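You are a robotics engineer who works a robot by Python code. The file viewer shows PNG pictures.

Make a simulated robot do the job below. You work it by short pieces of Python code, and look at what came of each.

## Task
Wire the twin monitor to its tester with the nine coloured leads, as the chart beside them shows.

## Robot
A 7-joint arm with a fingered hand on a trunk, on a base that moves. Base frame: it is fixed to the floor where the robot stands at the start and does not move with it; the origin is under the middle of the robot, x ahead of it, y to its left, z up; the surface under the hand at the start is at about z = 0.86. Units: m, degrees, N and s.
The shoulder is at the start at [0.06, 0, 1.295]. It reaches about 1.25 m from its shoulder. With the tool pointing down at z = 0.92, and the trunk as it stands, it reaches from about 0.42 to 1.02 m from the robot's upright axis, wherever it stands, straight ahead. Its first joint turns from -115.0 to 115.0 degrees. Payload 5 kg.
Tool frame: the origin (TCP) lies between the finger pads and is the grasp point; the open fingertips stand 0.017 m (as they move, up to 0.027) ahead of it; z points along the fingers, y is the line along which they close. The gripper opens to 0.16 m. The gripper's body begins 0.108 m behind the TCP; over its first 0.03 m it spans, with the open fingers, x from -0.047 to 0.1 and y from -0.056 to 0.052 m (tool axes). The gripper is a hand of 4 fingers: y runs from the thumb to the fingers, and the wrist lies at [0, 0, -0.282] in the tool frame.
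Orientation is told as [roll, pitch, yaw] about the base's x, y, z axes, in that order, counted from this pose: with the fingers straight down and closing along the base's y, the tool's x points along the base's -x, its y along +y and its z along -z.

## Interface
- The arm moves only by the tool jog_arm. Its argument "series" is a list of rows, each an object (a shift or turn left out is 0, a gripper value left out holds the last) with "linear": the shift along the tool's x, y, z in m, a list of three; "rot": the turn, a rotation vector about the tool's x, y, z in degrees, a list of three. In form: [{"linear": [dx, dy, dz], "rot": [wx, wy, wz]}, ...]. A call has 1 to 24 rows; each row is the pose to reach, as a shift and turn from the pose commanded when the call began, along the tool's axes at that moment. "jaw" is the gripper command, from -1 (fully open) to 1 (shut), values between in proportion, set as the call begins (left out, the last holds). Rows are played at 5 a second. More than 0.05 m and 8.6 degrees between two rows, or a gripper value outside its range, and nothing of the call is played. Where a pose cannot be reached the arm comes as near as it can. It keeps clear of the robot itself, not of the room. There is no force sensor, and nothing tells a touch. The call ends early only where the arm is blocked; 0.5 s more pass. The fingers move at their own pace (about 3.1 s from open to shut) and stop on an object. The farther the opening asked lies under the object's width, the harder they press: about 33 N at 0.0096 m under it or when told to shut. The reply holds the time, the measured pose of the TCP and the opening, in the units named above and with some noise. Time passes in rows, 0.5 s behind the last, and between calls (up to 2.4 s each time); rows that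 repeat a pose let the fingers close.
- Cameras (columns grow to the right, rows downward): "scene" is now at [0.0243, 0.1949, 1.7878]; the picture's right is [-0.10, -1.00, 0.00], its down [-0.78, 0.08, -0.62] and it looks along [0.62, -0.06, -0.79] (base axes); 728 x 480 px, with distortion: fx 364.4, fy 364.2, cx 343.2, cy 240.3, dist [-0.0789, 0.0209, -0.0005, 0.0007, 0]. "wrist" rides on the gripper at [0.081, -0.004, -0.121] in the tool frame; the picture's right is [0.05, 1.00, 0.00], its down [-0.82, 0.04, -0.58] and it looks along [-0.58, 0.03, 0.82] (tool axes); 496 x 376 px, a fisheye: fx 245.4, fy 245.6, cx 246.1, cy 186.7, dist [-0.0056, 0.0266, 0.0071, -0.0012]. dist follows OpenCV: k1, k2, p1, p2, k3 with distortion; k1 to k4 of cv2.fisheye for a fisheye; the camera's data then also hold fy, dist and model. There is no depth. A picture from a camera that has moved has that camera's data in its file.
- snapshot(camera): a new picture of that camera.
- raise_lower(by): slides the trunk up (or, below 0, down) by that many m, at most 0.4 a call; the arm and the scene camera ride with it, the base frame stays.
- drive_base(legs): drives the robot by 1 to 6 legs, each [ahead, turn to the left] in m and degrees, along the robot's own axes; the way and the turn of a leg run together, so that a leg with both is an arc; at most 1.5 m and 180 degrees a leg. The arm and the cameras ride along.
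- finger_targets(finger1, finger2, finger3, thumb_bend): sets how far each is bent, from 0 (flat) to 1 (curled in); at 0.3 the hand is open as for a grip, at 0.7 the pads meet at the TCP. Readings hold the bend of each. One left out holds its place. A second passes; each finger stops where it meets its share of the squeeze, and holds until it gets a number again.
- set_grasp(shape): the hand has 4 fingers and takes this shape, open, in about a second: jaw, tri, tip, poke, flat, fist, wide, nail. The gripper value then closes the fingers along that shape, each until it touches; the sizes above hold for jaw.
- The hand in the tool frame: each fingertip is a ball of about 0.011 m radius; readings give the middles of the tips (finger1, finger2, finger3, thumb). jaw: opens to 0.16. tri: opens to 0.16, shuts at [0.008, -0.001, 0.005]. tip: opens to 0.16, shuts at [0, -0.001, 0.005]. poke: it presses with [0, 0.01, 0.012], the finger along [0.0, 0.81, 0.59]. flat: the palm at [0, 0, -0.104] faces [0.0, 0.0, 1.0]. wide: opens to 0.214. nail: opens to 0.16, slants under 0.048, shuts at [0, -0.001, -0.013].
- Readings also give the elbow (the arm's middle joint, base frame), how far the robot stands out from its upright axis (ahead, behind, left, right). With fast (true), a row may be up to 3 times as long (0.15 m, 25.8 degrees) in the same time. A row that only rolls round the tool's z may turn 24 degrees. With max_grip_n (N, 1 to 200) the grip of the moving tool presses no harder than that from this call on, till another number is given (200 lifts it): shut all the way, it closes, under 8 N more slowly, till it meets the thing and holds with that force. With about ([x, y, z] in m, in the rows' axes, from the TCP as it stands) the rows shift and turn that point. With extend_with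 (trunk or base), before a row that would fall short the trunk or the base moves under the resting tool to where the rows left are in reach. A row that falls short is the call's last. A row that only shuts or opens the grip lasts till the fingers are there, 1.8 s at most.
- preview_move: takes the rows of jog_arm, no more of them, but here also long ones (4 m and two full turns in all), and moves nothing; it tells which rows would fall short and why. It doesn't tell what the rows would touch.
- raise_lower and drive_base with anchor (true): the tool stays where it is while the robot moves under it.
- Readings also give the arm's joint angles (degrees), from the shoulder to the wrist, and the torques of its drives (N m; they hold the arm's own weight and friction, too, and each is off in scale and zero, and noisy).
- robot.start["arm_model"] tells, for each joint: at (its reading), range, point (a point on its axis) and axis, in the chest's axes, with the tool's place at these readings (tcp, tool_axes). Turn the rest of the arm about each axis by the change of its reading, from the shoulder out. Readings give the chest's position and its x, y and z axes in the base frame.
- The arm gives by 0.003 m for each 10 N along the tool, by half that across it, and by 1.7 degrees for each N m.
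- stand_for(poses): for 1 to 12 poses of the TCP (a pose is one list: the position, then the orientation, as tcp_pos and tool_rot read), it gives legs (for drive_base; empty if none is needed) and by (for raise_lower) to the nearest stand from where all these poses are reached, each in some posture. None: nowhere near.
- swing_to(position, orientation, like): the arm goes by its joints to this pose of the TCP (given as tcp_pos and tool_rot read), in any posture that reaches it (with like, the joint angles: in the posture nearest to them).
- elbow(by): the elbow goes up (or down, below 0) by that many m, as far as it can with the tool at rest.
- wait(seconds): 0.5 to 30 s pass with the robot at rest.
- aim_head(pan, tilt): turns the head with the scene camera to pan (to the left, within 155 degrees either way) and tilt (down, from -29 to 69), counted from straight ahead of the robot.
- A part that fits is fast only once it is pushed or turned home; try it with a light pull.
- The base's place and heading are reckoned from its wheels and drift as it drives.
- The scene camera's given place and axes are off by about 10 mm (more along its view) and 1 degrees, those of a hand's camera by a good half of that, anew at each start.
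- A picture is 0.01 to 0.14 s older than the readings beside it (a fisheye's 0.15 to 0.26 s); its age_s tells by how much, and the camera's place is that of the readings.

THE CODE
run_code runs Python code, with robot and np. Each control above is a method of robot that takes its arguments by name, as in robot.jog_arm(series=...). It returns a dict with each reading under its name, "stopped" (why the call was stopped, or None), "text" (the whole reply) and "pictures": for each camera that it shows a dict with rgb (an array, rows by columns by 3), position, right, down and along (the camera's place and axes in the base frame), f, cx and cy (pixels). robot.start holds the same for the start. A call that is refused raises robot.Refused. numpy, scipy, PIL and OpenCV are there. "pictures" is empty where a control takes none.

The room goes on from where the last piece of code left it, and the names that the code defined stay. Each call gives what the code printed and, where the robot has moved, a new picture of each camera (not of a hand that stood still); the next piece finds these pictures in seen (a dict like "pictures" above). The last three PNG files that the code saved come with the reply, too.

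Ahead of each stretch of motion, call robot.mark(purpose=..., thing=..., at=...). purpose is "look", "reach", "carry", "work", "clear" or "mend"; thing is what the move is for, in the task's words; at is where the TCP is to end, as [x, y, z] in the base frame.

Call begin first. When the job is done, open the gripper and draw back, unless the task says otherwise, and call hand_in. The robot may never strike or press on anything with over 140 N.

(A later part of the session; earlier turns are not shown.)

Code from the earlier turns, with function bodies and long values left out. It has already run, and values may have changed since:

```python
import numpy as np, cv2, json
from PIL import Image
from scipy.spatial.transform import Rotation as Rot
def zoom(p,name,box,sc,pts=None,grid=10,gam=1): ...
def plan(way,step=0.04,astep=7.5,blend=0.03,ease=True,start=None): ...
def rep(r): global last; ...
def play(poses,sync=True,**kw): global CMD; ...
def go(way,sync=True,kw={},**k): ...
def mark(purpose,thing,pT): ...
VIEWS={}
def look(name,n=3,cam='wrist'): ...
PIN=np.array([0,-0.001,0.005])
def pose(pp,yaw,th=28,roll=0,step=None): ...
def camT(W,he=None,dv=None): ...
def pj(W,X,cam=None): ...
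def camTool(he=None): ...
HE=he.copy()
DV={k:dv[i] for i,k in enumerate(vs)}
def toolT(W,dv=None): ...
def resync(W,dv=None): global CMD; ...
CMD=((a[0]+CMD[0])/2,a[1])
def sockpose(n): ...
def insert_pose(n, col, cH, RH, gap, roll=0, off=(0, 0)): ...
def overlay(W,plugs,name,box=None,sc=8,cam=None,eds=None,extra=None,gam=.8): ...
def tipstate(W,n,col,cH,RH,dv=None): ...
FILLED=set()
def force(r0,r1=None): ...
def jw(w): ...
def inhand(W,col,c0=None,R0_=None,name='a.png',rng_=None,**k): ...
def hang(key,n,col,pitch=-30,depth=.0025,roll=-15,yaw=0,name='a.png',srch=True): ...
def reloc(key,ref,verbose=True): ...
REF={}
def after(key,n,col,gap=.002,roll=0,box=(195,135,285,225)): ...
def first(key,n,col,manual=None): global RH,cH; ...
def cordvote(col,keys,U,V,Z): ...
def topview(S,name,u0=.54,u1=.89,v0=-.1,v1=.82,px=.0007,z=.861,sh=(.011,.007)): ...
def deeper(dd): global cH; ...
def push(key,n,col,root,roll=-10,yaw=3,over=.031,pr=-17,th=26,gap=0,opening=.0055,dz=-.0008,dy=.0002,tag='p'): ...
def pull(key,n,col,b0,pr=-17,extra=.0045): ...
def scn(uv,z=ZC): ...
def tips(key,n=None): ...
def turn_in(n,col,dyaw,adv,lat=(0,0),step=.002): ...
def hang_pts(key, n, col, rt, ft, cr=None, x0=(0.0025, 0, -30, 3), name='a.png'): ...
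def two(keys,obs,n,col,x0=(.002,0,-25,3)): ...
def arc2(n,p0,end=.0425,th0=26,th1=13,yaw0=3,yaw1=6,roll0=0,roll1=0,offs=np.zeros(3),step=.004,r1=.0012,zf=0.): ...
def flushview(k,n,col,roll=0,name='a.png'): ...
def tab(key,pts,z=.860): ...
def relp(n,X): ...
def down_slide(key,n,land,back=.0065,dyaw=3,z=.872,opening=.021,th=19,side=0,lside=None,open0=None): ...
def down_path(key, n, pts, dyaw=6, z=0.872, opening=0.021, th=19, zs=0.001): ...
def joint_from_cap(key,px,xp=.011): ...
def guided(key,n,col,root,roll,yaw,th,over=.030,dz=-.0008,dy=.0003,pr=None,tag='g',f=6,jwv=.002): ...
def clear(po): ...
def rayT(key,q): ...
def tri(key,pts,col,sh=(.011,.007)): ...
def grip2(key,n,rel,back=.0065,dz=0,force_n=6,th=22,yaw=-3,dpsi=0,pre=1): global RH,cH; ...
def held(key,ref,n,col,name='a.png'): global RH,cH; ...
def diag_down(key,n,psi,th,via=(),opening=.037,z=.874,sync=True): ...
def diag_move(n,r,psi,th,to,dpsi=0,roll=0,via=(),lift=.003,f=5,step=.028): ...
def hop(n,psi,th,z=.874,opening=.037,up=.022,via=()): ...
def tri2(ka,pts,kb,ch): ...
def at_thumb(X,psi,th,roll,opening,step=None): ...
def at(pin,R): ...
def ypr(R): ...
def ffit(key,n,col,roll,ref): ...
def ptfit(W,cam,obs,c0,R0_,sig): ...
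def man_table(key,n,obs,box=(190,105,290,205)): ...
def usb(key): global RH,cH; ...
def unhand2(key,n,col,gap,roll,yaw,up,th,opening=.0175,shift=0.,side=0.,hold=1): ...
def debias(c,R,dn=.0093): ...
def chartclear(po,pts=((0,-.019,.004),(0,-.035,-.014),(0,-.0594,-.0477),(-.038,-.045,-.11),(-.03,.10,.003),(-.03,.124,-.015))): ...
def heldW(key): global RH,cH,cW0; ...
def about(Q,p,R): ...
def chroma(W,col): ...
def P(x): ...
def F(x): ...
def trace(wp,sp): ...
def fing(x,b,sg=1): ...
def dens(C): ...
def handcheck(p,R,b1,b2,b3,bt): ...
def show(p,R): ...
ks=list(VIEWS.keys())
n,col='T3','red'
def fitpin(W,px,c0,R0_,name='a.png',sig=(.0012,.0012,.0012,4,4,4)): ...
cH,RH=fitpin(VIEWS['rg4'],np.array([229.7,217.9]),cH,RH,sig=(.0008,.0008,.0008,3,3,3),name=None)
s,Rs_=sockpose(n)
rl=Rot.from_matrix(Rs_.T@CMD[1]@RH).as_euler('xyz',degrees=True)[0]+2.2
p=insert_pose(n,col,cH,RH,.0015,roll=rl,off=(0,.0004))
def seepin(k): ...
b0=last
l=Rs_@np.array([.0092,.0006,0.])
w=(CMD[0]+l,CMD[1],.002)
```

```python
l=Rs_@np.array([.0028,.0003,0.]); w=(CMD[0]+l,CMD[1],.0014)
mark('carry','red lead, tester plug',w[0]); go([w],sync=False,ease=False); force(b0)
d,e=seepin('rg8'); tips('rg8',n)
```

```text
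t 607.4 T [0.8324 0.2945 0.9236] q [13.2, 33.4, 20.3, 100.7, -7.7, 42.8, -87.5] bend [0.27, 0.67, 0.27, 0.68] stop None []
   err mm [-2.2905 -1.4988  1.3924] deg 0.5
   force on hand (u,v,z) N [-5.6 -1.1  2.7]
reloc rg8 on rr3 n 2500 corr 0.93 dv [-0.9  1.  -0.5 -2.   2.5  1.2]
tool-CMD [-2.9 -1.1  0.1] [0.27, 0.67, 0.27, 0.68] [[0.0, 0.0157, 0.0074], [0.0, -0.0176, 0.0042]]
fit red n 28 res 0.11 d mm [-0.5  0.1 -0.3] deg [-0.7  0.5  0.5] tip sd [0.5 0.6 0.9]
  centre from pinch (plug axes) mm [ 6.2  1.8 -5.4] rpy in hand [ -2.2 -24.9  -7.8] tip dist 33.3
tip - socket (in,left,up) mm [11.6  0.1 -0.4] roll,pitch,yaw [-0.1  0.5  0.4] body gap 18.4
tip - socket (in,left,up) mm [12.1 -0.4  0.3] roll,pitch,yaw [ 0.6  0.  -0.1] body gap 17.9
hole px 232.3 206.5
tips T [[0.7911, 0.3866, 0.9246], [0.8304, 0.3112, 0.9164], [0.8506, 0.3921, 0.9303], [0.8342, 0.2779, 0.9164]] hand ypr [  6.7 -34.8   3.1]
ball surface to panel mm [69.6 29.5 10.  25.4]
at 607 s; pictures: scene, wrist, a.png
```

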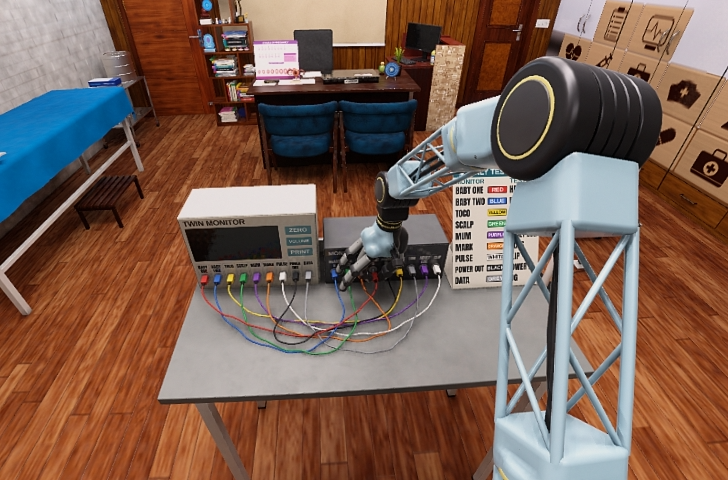

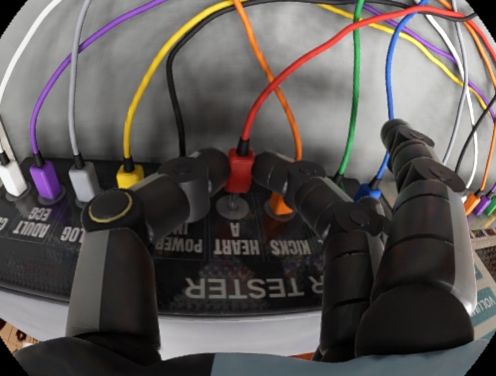

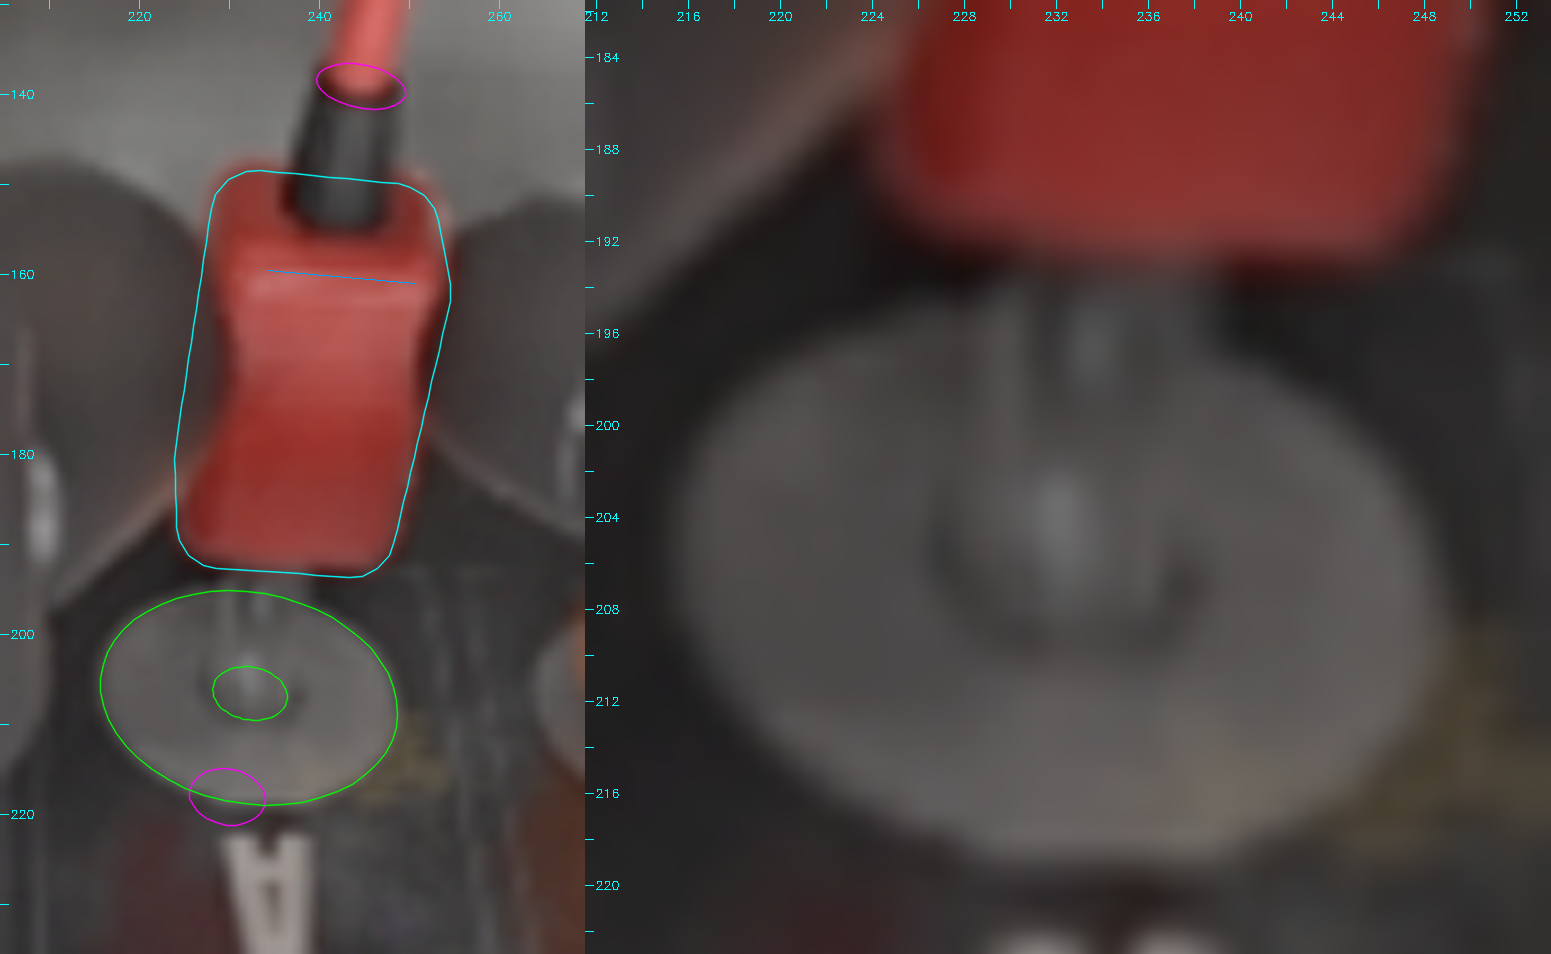

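```python
unhand2('rg8',n,col,.0185,roll=4,yaw=3,up=.0005,th=19,opening=.0185,shift=.0012,hold=2)
x,root=hang('rg8u',n,col,pitch=-2,depth=.0115,roll=0,name='b.png'); tips('rg8u',n)
```

```text
t 609.5 T [0.8098 0.2953 0.9195] q [10.1, 26.3, 16.0, 115.5, -10.5, 20.1, -79.7] bend [0.02, 0.65, 0.03, 0.66] stop None []
   err mm [-0.3506 -1.7436  3.3093] deg 0.26
reloc rg8u on rr3 n 2500 corr 0.91 dv [-0.7  2.2 -0.9 -2.1  4.9  0.5]
pinch-socket [-59.4  -0.1   1.1] tool-CMD [-0.4 -0.3  0.7]
  hang: pin in 6.9 mm, roll 7.5 pitch -7.6 yaw -7.0 off [-0.7 -0.3] cord root - socket [-58.9   7.2  -8.2] n 46
tips T [[0.7703, 0.4191, 0.9292], [0.8098, 0.3165, 0.913], [0.8283, 0.4176, 0.9454], [0.812, 0.2756, 0.9106]] hand ypr [  5.6 -48.7  -1.3]
ball surface to panel mm [90.7 50.1 32.6 47.6]
at 609 s; pictures: scene, wrist, a.png, b.png
```

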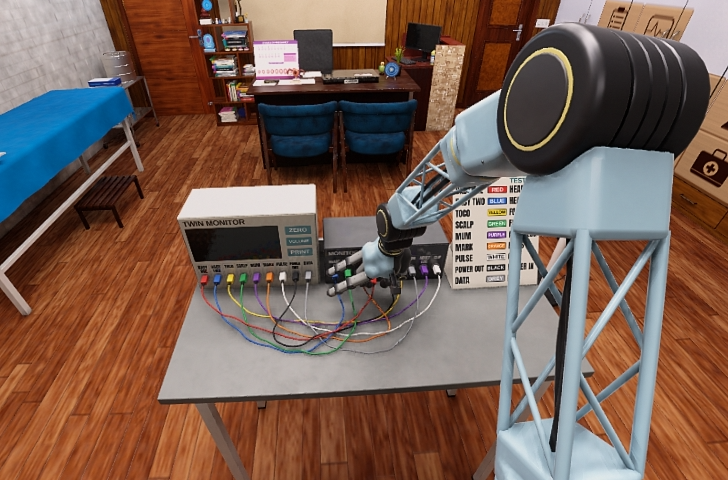

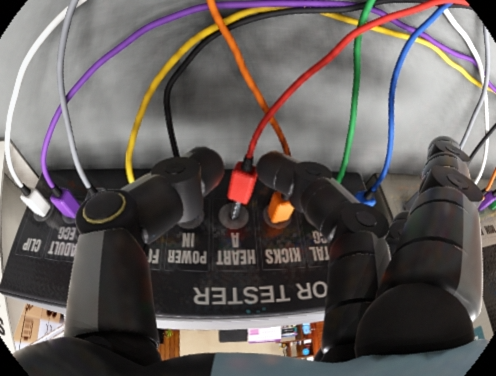

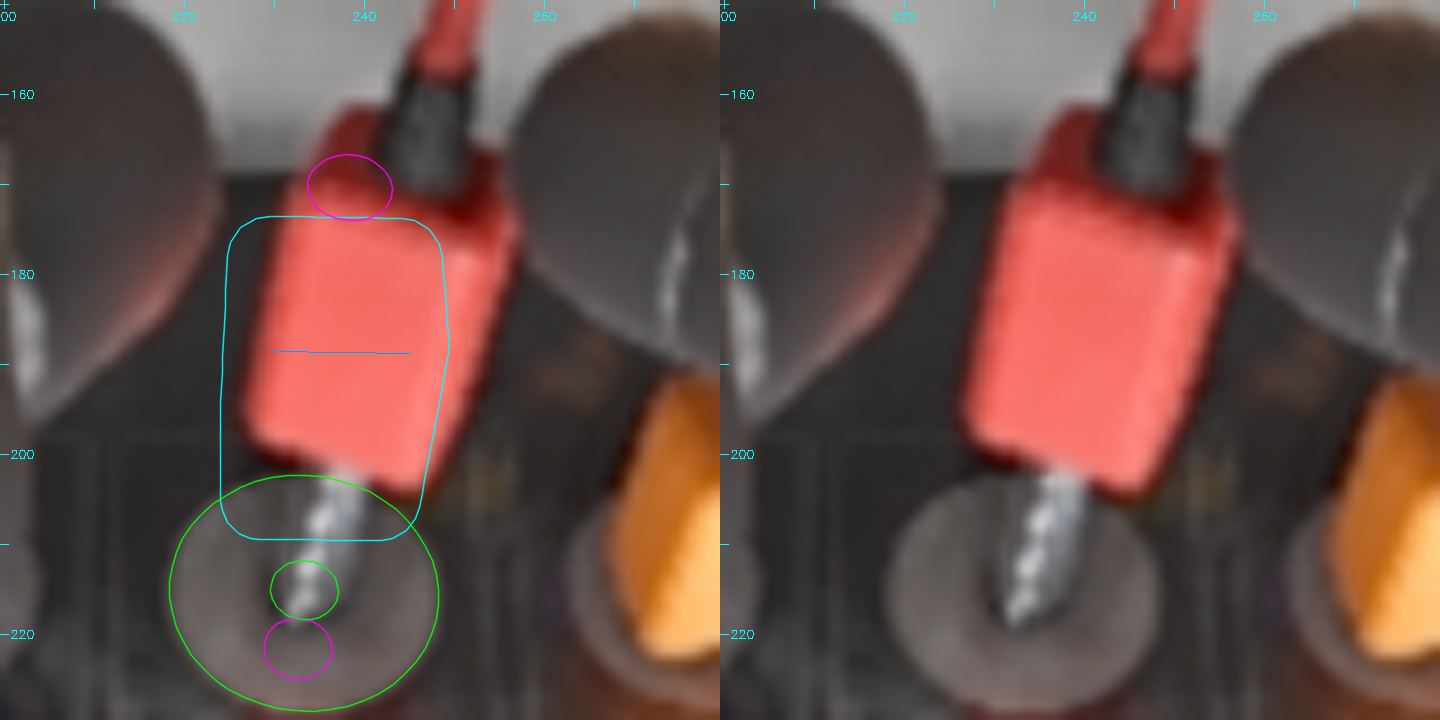

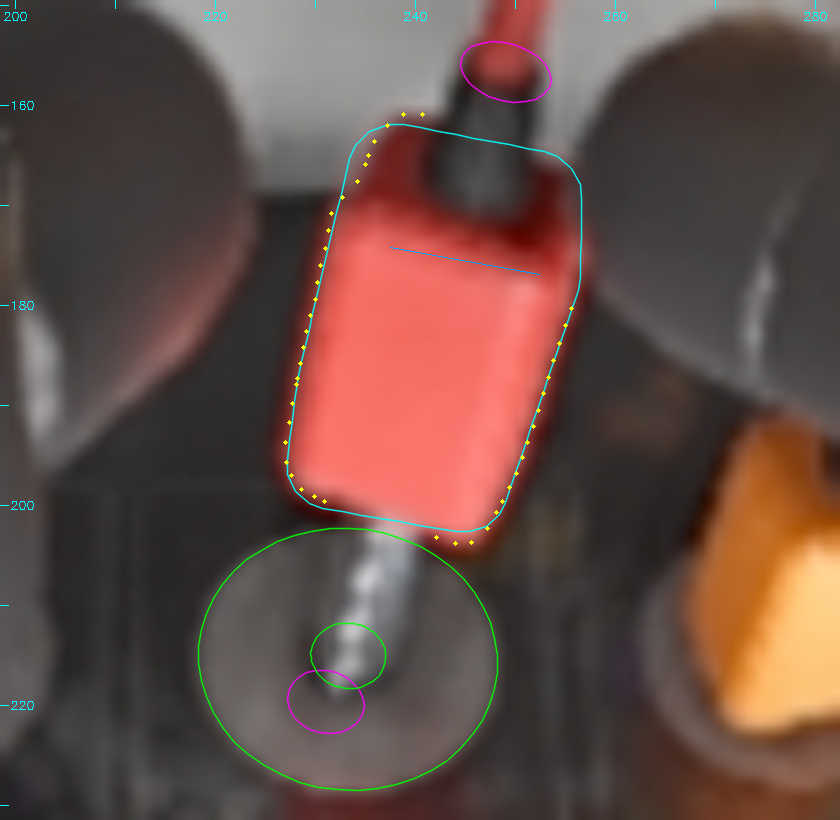

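```python
W=look('rg8u',n=10); reloc('rg8u',REF[n])
x,root=hang('rg8u',n,col,pitch=-8,depth=.007,roll=18,yaw=-7,name='b.png')
x,root=hang('rg8u',n,col,pitch=x[2],depth=x[0],roll=x[1],yaw=x[3],name='b.png',srch=False)
X=tips('rg8u',n); print(((X[[1,3]]-s)*1000).round(1))
R=Rs_@Rot.from_euler('xyz',x[1:4],degrees=True).as_matrix(); c=s+R[:,0]*(x[0]-.044)+Rs_@[0,x[4],x[5]]
for t in X[[1,3]]:
    q=R.T@(t-c); print('tip in plug axes',(q*1000).round(1),'gap',round((np.linalg.norm(np.maximum(np.abs(q)-[.014,.008,.007],0))-.011)*1000,1))
Image.fromarray(zoom(W,None,(195,120,295,235),9,gam=.6)).save('a.png')
```

```text
reloc rg8u on rr3 n 2500 corr 0.91 dv [-0.7  2.2 -0.9 -2.1  4.9  0.5]
  hang: pin in 6.1 mm, roll 22.9 pitch -7.0 yaw -6.1 off [0.1 0.3] cord root - socket [-59.9   7.   -7.1] n 44
  hang: pin in 6.0 mm, roll 22.8 pitch -6.8 yaw -6.0 off [0.1 0.3] cord root - socket [-60.    7.   -6.9] n 44
tips T [[0.7703, 0.4191, 0.9292], [0.8098, 0.3165, 0.913], [0.8283, 0.4176, 0.9454], [0.812, 0.2756, 0.9106]] hand ypr [  5.6 -48.7  -1.3]
ball surface to panel mm [90.7 50.2 32.6 47.6]
[[-61.   20.3   2.1]
 [-58.8 -20.7  -0.3]]
tip in plug axes [-24.2  15.6   3.4] gap 1.8
tip in plug axes [-17.7 -22.9  16.2] gap 6.9
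at 609 s; pictures: b.png, a.png
```

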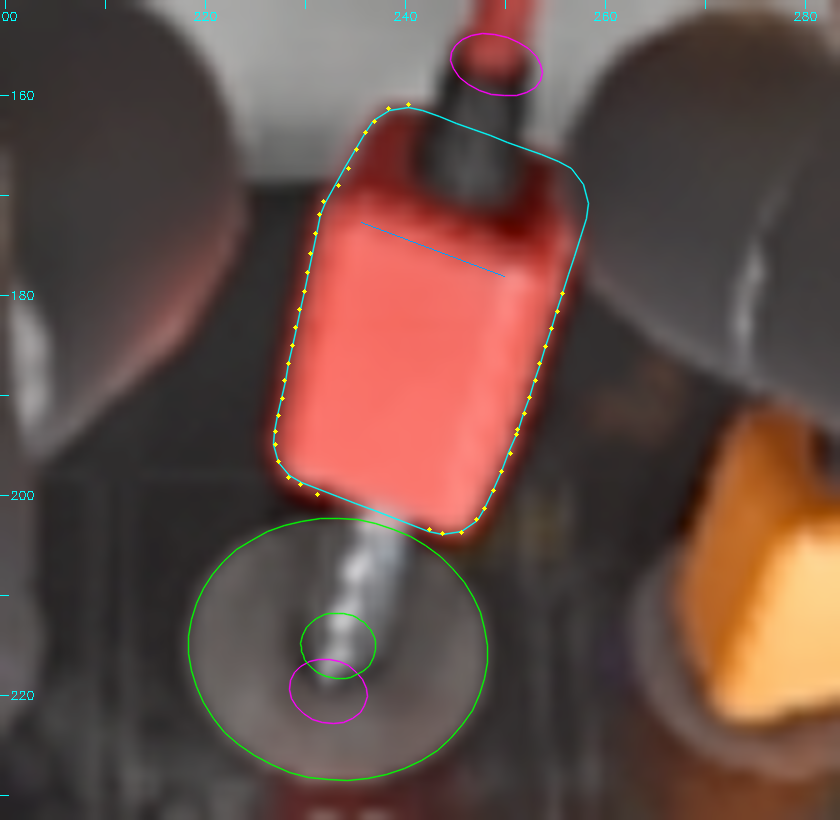

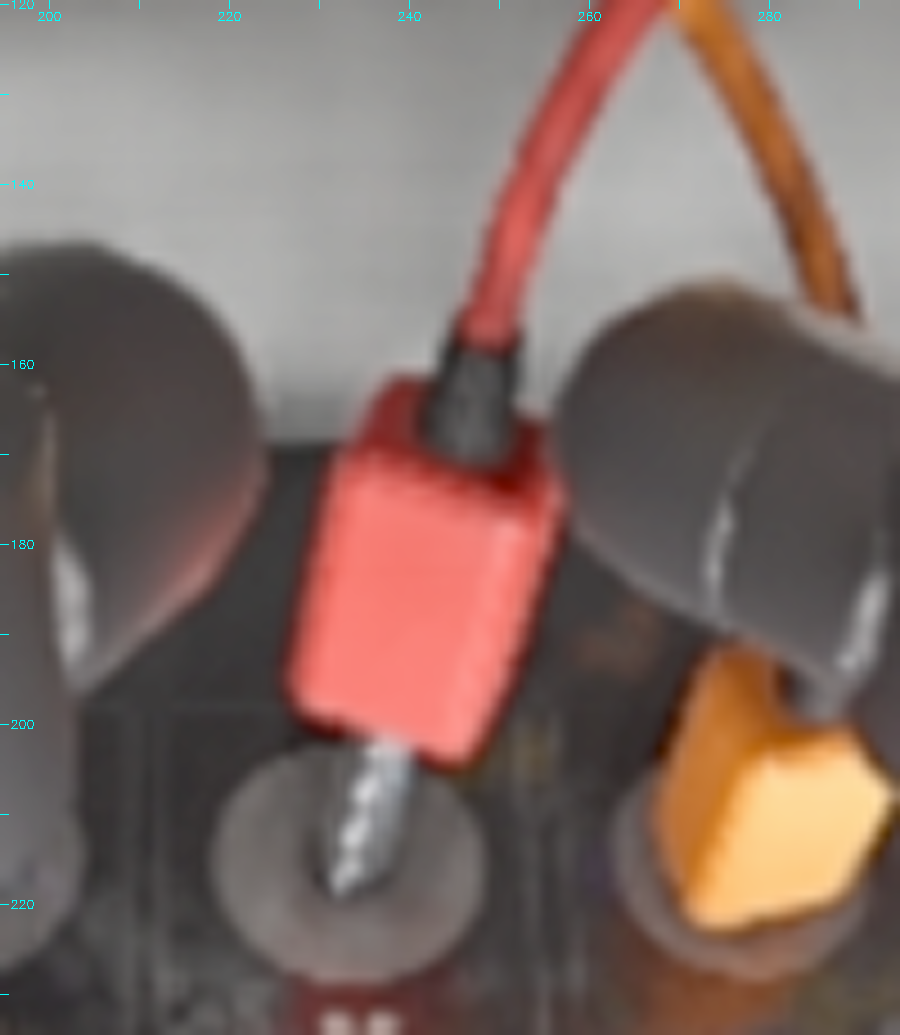

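```python
for k in ['wr8ug','pr8ug','o13ug']:
    if k in VIEWS: print(k,VIEWS[k]['rd']['bend'])
for q,rl in((root+[-.0025,0,0],5),(s+[-.059,0,0],5),(s+[-.037,0,0],5),(s+[-.037,0,0],6)):
    print(((q-s)*1000).round(1),rl); handcheck(*pose(q,3,19,rl),.2,.68,.2,.69)
```

```text
wr8ug [0.24, 0.69, 0.22, 0.7]
pr8ug [0.24, 0.7, 0.22, 0.69]
o13ug [0.22, 0.69, 0.27, 0.7]
[-62.5   7.   -6.9] 5
   f1 [0.773 0.405 0.909] {'blue': 5}
   f2 [0.808 0.319 0.904] {'orange': -4}
   f3 [0.829 0.407 0.928] {'T0': 6, 'blue': 5}
   th [0.809 0.288 0.904] {'black': 1}
[-59.   0.   0.] 5
   f1 [0.776 0.398 0.916] {'blue': 7}
   f2 [0.811 0.312 0.911] {'orange': 5}
   f3 [0.833 0.4   0.935] {}
   th [0.812 0.281 0.911] {'black': 2}
[-37.   0.   0.] 5
   f1 [0.798 0.398 0.916] {'blue': -1}
   f2 [0.833 0.312 0.911] {'T2': 2, 'orange': 2}
   f3 [0.855 0.4   0.935] {'panel': 5, 'T0': 5}
   th [0.834 0.281 0.911] {'T4': -1, 'black': -1}
[-37.   0.   0.] 6
   f1 [0.798 0.398 0.918] {'blue': 1}
   f2 [0.833 0.312 0.912] {'T2': 2, 'orange': 3}
   f3 [0.855 0.399 0.937] {'panel': 5, 'T0': 7}
   th [0.834 0.281 0.91 ] {'T4': -1, 'black': -2}
at 609 s; pictures: none, as the robot has not moved
```

```python
b0=guided('rg8u',n,col,root+[-.0007,-.0005,0],4.5,2,19,over=.030,dz=-.0006,pr=20); flushview('rg8ug',n,col,roll=20,name='b.png')
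```

```text
t 613.2 T [0.8317 0.2952 0.9198] q [9.8, 28.3, 15.9, 111.8, -10.4, 22.3, -78.9] bend [0.27, 0.69, 0.27, 0.7] stop None []
   err mm [-7.4014 -2.0864  5.124 ] deg 0.63
   force on hand (u,v,z) N [-28.   -5.5   7.5]
   tool-CMD [-11.3  -1.9   2.7] pinch-socket [-41.3  -1.4   1.7] tips 23.0
   rg8ug front face (in,left,up) [-4.6  0.2  0. ] rpy [19.   0.5 -1.6]
at 613 s; pictures: scene, wrist, a.png, b.png
```

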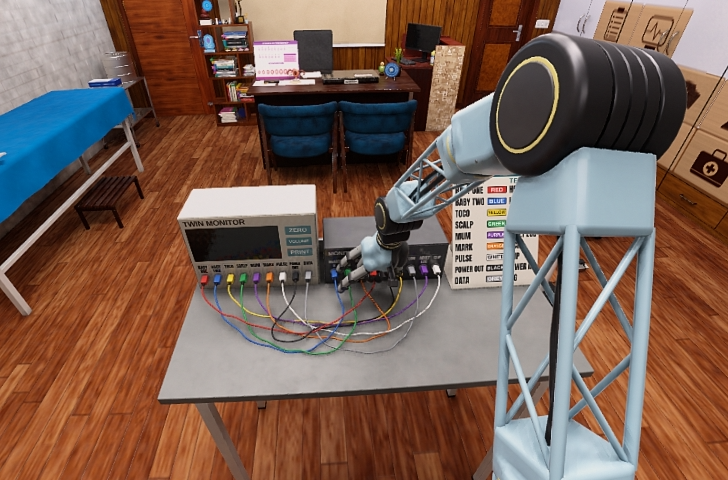

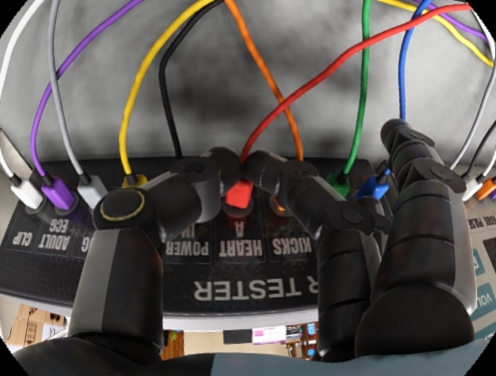

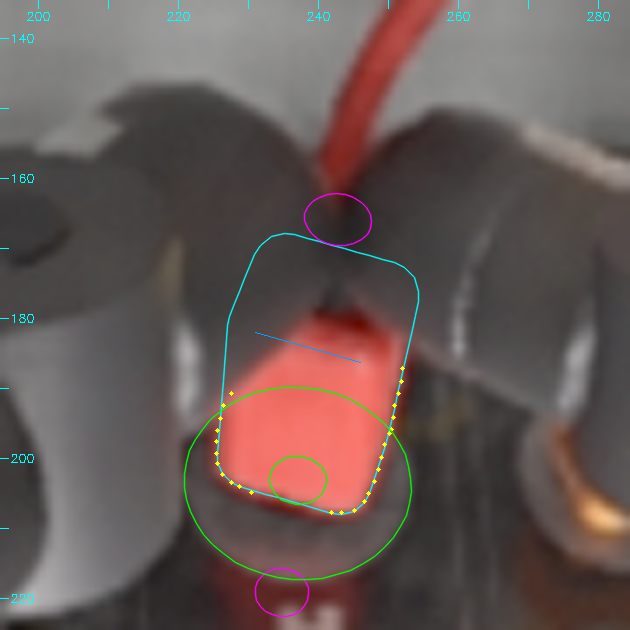

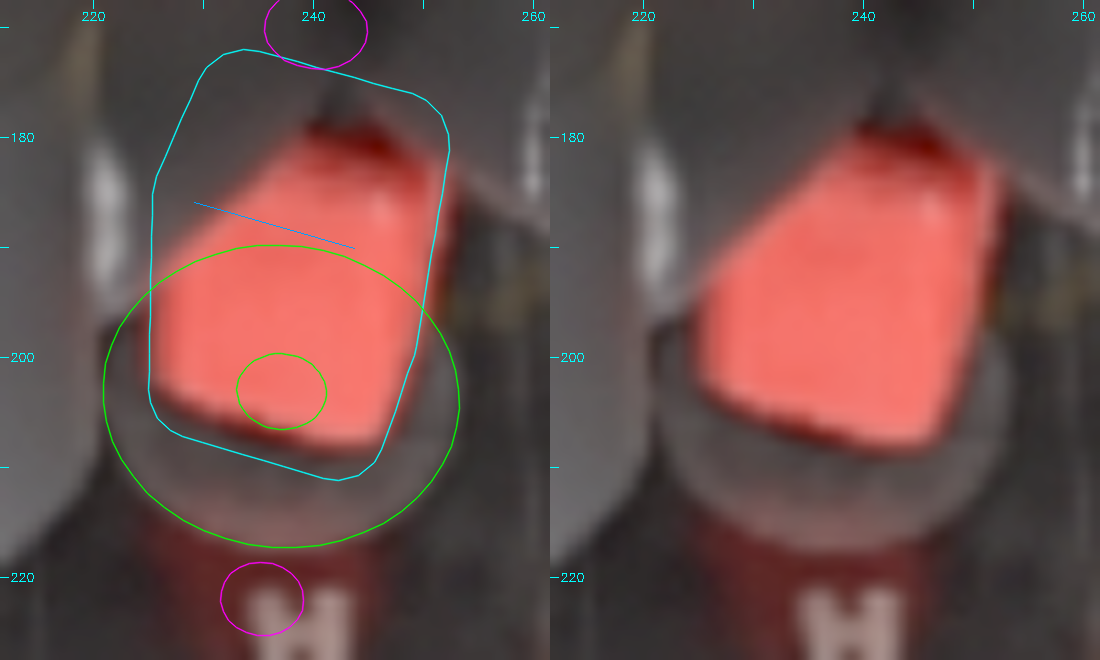

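```python
import types
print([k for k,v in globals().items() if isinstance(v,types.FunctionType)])
for k in ks+['rg8ug']:
    W=VIEWS[k]
    if 'ff' in W:
        T=np.array(W['rd']['fingertips']); a=toolT(W,DV[k]); pin=a[0]+a[1]@((T[1]+T[3])/2)
        nn=min(['M%d'%i for i in range(9)]+['T%d'%i for i in range(9)],key=lambda q:np.linalg.norm(sockpose(q)[0]-pin))
        print(k,W['rd']['time_s'],nn,'face',(W['ff']*1000).round(1),'tipmid',((pin-sockpose(nn)[0])*1000).round(1),'tips',round((T[1,1]-T[3,1])*1000,1),ypr(a[1]))
```

```text
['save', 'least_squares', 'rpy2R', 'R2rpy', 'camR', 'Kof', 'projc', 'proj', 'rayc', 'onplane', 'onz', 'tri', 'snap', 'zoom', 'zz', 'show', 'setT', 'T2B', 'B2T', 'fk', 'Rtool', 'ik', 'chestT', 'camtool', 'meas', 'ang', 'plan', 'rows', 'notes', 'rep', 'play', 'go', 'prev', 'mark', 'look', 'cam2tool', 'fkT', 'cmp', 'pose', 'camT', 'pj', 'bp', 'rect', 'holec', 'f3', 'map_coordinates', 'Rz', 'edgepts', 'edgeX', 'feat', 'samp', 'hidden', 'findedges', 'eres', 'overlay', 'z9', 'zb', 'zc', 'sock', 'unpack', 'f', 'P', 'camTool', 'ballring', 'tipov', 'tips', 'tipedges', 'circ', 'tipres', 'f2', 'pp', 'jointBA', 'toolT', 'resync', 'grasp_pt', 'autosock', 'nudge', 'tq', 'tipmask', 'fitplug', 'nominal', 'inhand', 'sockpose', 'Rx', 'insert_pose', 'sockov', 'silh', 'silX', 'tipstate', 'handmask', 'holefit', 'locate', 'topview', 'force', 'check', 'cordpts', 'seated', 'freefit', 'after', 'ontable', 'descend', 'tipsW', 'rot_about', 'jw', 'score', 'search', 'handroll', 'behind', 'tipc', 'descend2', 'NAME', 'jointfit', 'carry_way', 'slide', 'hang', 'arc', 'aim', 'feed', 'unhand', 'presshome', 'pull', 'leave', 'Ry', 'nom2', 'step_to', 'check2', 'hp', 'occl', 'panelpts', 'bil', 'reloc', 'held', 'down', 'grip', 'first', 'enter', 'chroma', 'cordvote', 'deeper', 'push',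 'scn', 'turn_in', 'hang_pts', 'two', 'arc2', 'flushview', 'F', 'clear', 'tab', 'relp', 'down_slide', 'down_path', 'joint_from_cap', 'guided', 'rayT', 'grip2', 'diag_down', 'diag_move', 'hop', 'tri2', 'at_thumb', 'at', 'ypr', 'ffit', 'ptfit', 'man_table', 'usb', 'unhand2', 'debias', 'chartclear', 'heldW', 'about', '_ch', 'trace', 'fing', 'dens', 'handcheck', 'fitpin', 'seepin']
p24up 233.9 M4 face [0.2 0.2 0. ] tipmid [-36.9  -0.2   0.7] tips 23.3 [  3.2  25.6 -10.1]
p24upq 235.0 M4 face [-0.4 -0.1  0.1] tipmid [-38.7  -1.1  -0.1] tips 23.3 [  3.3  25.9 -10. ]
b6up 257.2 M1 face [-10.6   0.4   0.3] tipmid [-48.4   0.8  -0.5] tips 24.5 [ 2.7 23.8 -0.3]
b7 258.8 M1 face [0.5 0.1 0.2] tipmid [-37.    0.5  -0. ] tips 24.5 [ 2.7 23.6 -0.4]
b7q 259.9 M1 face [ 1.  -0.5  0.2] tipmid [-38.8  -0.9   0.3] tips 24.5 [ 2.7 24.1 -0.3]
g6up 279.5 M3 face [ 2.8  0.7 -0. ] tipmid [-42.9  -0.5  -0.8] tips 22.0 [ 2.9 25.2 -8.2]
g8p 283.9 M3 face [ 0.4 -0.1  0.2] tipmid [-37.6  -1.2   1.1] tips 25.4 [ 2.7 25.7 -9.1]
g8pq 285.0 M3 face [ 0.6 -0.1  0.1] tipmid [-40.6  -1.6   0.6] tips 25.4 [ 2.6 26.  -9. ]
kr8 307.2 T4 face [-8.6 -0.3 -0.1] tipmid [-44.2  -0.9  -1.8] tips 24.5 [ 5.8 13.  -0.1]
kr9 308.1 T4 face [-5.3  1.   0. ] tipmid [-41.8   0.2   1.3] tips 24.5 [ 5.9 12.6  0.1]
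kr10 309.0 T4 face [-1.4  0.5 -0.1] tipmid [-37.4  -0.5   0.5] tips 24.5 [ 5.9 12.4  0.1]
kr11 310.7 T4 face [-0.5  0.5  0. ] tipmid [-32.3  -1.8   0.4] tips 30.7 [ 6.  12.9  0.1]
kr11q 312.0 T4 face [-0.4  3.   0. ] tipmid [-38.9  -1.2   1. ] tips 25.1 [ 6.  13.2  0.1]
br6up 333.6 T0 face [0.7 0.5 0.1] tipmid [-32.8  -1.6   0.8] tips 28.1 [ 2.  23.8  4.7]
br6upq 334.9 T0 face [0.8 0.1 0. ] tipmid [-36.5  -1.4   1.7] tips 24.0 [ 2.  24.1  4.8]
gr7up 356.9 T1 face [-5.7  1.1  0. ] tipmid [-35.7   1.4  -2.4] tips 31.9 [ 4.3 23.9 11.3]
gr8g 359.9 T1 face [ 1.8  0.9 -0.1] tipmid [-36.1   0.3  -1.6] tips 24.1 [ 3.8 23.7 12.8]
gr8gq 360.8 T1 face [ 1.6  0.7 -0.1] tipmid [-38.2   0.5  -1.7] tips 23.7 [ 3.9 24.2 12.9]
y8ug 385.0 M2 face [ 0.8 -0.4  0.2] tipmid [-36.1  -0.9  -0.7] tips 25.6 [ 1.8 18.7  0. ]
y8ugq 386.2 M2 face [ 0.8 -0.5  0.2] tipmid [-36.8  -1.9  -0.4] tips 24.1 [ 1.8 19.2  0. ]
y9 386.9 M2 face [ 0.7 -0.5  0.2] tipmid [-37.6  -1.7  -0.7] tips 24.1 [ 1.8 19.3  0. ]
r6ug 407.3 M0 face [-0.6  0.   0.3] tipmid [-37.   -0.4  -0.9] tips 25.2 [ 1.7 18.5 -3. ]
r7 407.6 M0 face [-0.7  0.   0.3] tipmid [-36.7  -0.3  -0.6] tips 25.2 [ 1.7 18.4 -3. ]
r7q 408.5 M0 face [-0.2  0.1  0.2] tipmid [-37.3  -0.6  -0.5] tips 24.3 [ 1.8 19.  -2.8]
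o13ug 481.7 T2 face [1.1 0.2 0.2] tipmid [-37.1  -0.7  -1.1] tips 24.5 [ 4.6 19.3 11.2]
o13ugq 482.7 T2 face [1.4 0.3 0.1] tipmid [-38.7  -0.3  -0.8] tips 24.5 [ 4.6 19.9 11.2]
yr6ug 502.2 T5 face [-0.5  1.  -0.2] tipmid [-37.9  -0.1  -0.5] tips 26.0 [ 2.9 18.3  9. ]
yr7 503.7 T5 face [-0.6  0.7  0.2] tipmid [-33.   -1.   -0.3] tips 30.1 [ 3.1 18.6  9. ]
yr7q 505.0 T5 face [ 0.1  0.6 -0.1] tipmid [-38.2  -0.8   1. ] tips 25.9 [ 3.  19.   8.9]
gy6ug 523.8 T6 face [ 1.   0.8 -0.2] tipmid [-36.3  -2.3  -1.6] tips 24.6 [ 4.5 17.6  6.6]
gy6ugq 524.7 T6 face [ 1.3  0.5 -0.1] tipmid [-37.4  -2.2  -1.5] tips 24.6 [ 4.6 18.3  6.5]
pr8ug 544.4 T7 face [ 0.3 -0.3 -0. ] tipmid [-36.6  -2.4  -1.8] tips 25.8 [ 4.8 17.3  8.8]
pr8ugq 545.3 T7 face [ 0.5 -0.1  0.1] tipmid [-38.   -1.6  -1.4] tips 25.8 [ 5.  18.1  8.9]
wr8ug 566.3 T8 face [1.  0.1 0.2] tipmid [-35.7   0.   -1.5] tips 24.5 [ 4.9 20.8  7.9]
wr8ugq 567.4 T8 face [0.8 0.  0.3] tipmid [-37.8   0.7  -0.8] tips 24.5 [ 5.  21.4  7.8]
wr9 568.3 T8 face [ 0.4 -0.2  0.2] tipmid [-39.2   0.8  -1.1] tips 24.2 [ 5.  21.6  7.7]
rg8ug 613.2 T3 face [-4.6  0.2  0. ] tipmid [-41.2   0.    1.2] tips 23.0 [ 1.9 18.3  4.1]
at 613 s; pictures: none, as the robot has not moved
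```

```python
a=toolT(VIEWS['rg8ug'],DV['rg8ug']); handcheck(*a,.27,.69,.27,.70); X=tips('rg8ug',n); print(((X-s)*1000).round(1))
print(((CMD[0]+CMD[1]@PIN-s)*1000).round(1))
Image.fromarray(zoom(VIEWS['rg8ug'],None,(150,120,430,260),5,gam=.55)).save('b.png')
```

```text
f1 [0.797 0.39  0.911] {'blue': -1}
   f2 [0.829 0.31  0.913] {'T2': 6, 'orange': 5}
   f3 [0.854 0.391 0.93 ] {'panel': 5, 'T0': 1, 'T1': 7}
   th [0.83  0.279 0.912] {'T4': 3, 'black': 0}
tips T [[0.7969, 0.3905, 0.9115], [0.8293, 0.3078, 0.9123], [0.8548, 0.3903, 0.9292], [0.8299, 0.2847, 0.9121]] hand ypr [  6.1 -48.1  -2.7]
ball surface to panel mm [63.7 30.6  5.8 29.8]
[[-73.8  94.3   0.6]
 [-41.5  11.5   1.3]
 [-16.   94.   18.2]
 [-40.9 -11.5   1.2]]
[-30.    0.5  -1.1]
at 613 s; pictures: b.png
```

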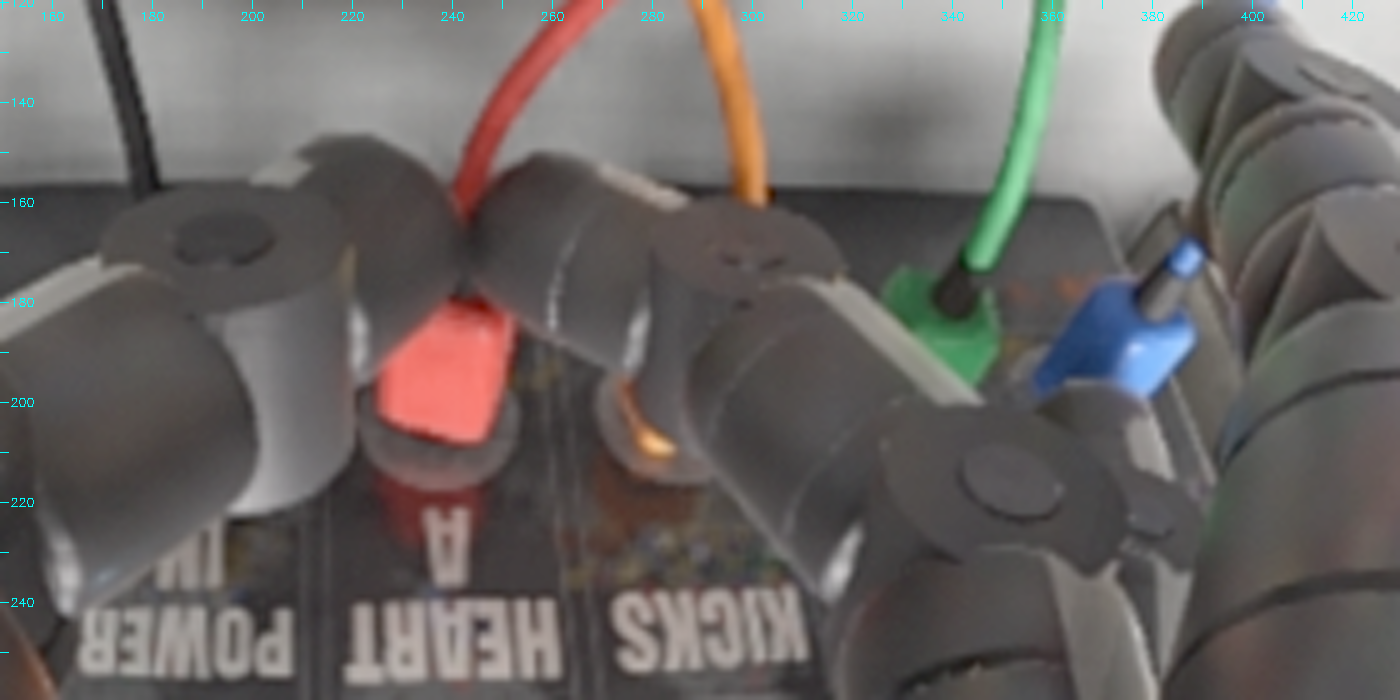

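```python
handcheck(*pose(s+[-.037,-.001,0],4,23,5.5),.27,.69,.27,.70)
q=s+[0,.0002,-.0005]
way=[pose(q+[-.035,0,0],4,23.5,5.5,step=.0025),pose(q+[-.0295,0,0],4,23.5,5.5,step=.002)]
mark('work','red lead, tester plug',way[-1][0]); go(way,sync=False,ease=False,astep=2); force(b0)
im=after('rg9',n,col,gap=0.001,roll=19); Image.fromarray(im).save('a.png'); flushview('rg9',n,col,roll=19,name='b.png')
```

```text
f1 [0.799 0.39  0.909] {'blue': -1}
   f2 [0.833 0.311 0.912] {'T2': 3, 'orange': 3}
   f3 [0.854 0.391 0.933] {'panel': 5, 'T0': 3}
   th [0.834 0.28  0.91 ] {'T4': -1, 'black': -2}
t 614.7 T [0.8313 0.2945 0.9196] q [12.7, 27.7, 18.1, 114.9, -10.3, 15.8, -81.5] bend [0.27, 0.69, 0.27, 0.7] stop None []
   err mm [-7.939  -2.3671  4.4866] deg 0.47
   force on hand (u,v,z) N [-29.7  -3.8   8.1]
   tool-CMD [-8.  -1.6  2.2] pinch-socket [-37.5  -1.4   1.7] tips 23.0
   rg9 front face (in,left,up) [-0.4  0.2 -0. ] rpy [15.2  0.5 -1.2]
at 615 s; pictures: scene, wrist, a.png, b.png
```

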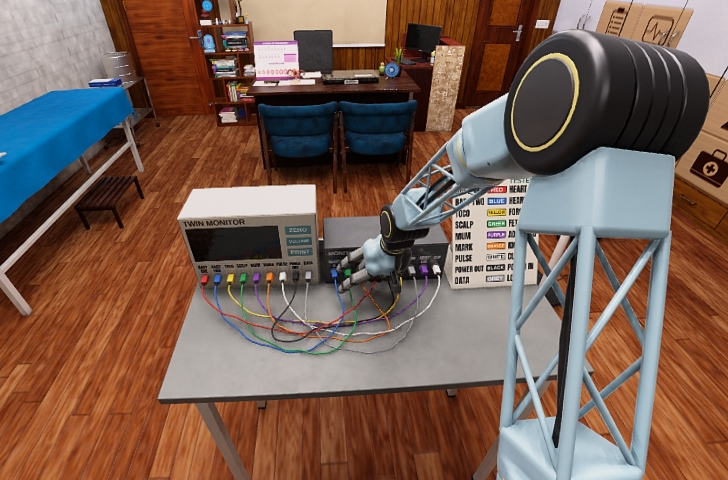

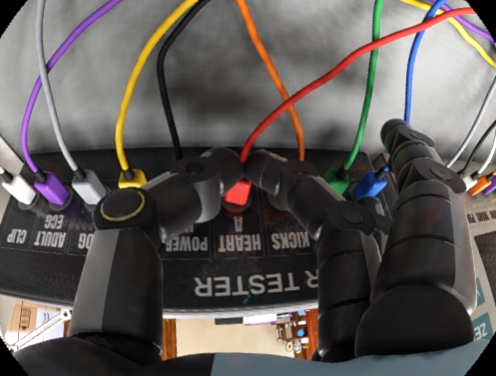

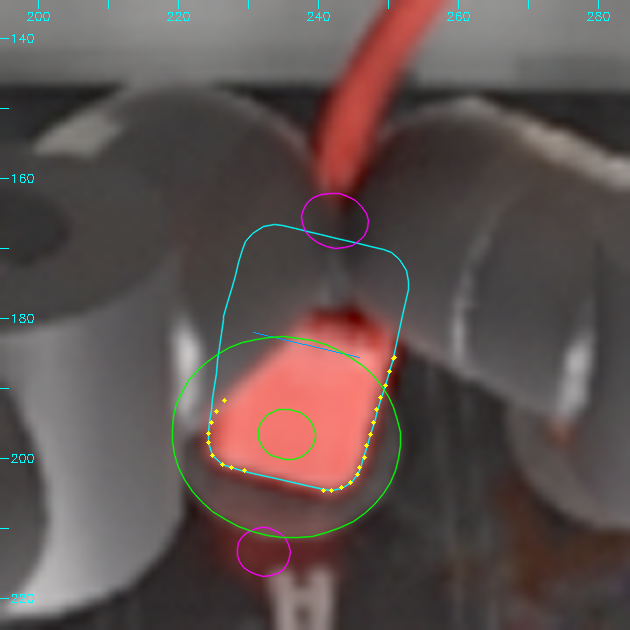

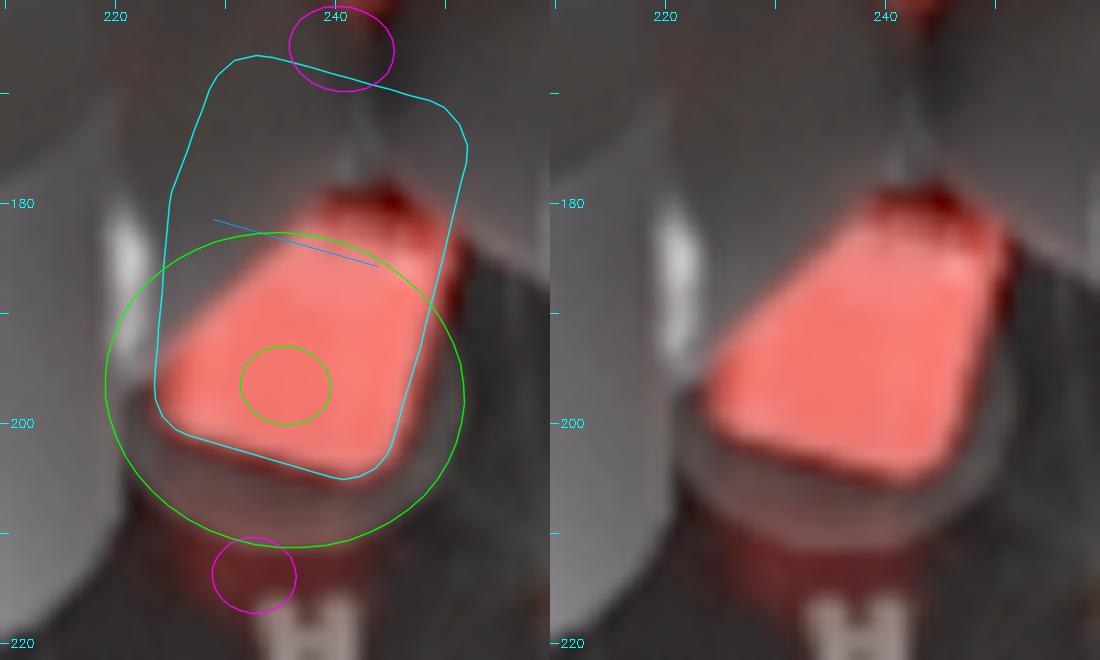

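```python
F=pull('rg9',n,col,b0,pr=16,extra=.0045); flushview('rg9q',n,col,roll=16,name='b.png')
```

```text
t 615.6 T [0.8283 0.2945 0.918 ] q [12.7, 27.0, 18.1, 116.1, -10.4, 14.4, -81.3] bend [0.27, 0.69, 0.27, 0.7] stop None []
   err mm [ 1.5648 -2.3562  2.8866] deg 0.48
   force on hand (u,v,z) N [ 5.2 -0.5  0. ]
   tool-CMD [ 2.9 -2.   2.3] pinch-socket [-39.1  -1.8   1.8] tips 21.8
   rg9q front face (in,left,up) [-0.1  0.3 -0. ] rpy [16.   0.3 -0.6]
at 616 s; pictures: scene, wrist, a.png, b.png
```

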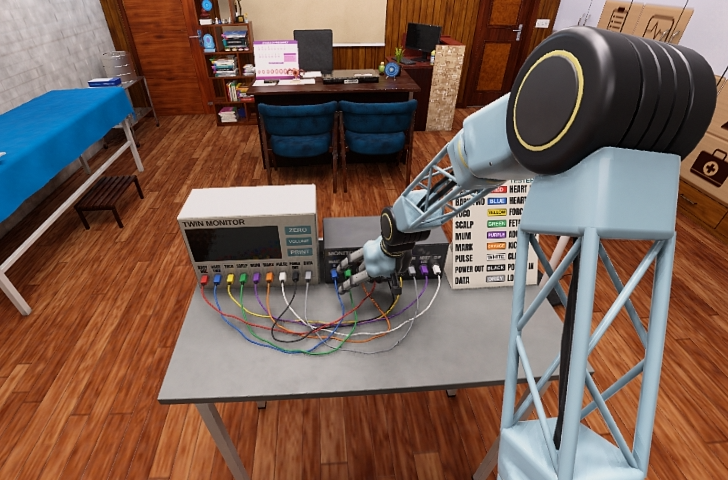

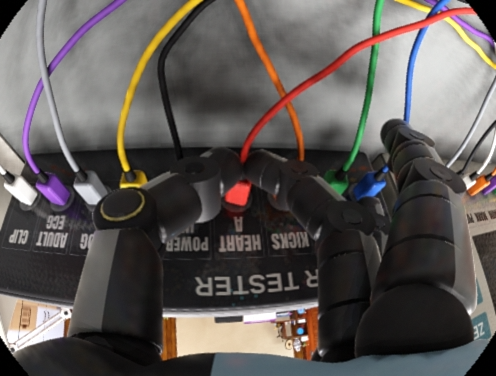

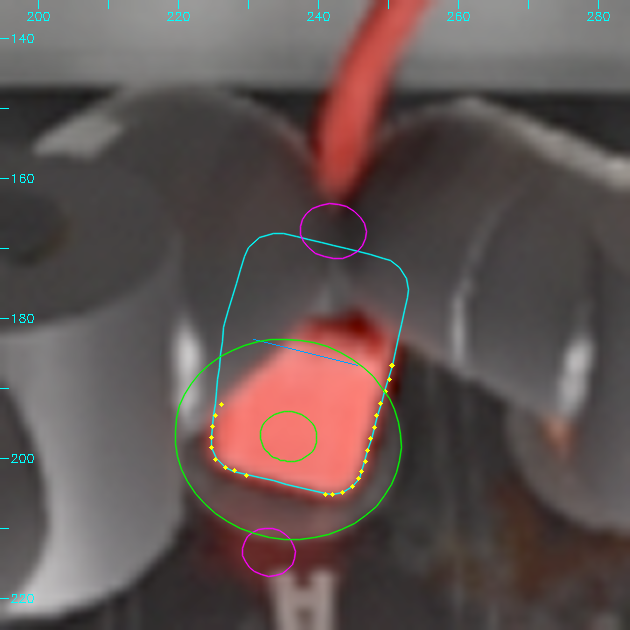

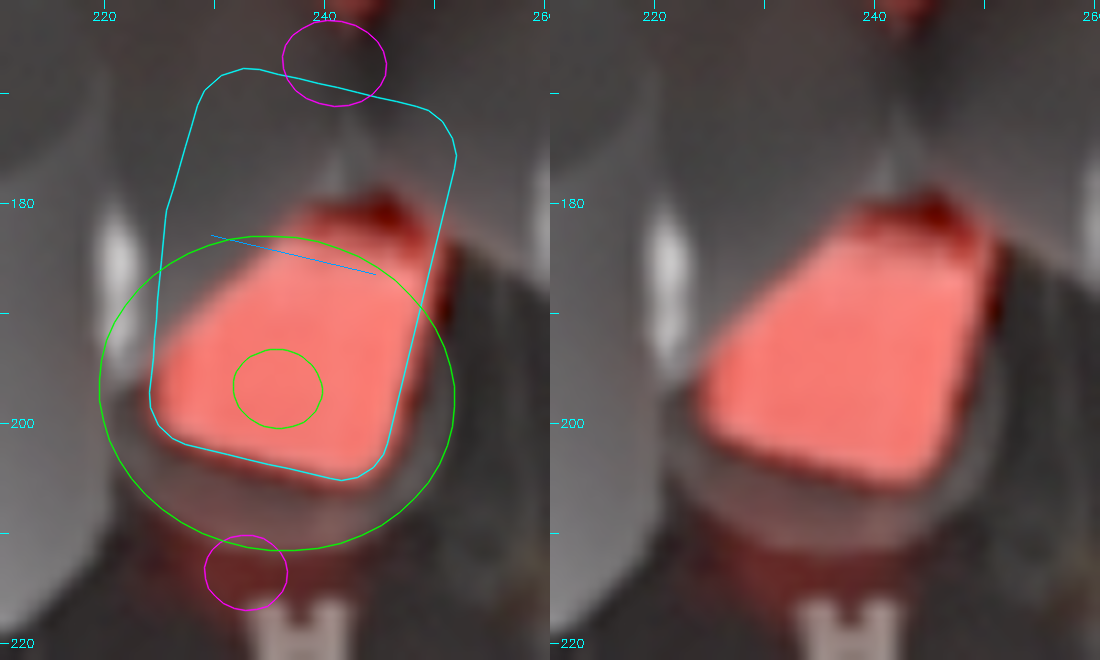

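```python
a=toolT(VIEWS['rg9q'],DV['rg9q']); rel=(CMD[0]+[(a[0][0]-CMD[0][0])*.8,-.0005,.001],CMD[1])
way=[(rel[0]+[-.003,0,.022],rel[1],.010),pose([.805,.296,.965],1,18,1,step=.016)]
po=[rel,rel]+plan(way,start=rel); mark('clear','red lead, tester plug',way[-1][0])
play(po,sync=False,jaw=jw(.018),max_grip_n=30); FILLED['T3']='red' if isinstance(FILLED,dict) else None
W=look('end1',n=10); Image.fromarray(zoom(W,None,(40,60,460,300),4,gam=.65,grid=20)).save('a.png'); print(FILLED)
```

```text
t 617.6 T [0.8026 0.2952 0.9723] q [7.4, 21.3, 14.5, 114.2, -12.7, 27.2, -74.9] bend [0.01, 0.66, 0.01, 0.65] stop None []
   err mm [-0.8344 -1.704   2.528 ] deg 0.41
Traceback (most recent call last):
  File "code416", line 4, in <module>
    play(po,sync=False,jaw=jw(.018),max_grip_n=30); FILLED['T3']='red' if isinstance(FILLED,dict) else None
                                                    ~~~~~~^^^^^^
TypeError: 'set' object does not support item assignment
at 618 s; pictures: scene, wrist
```

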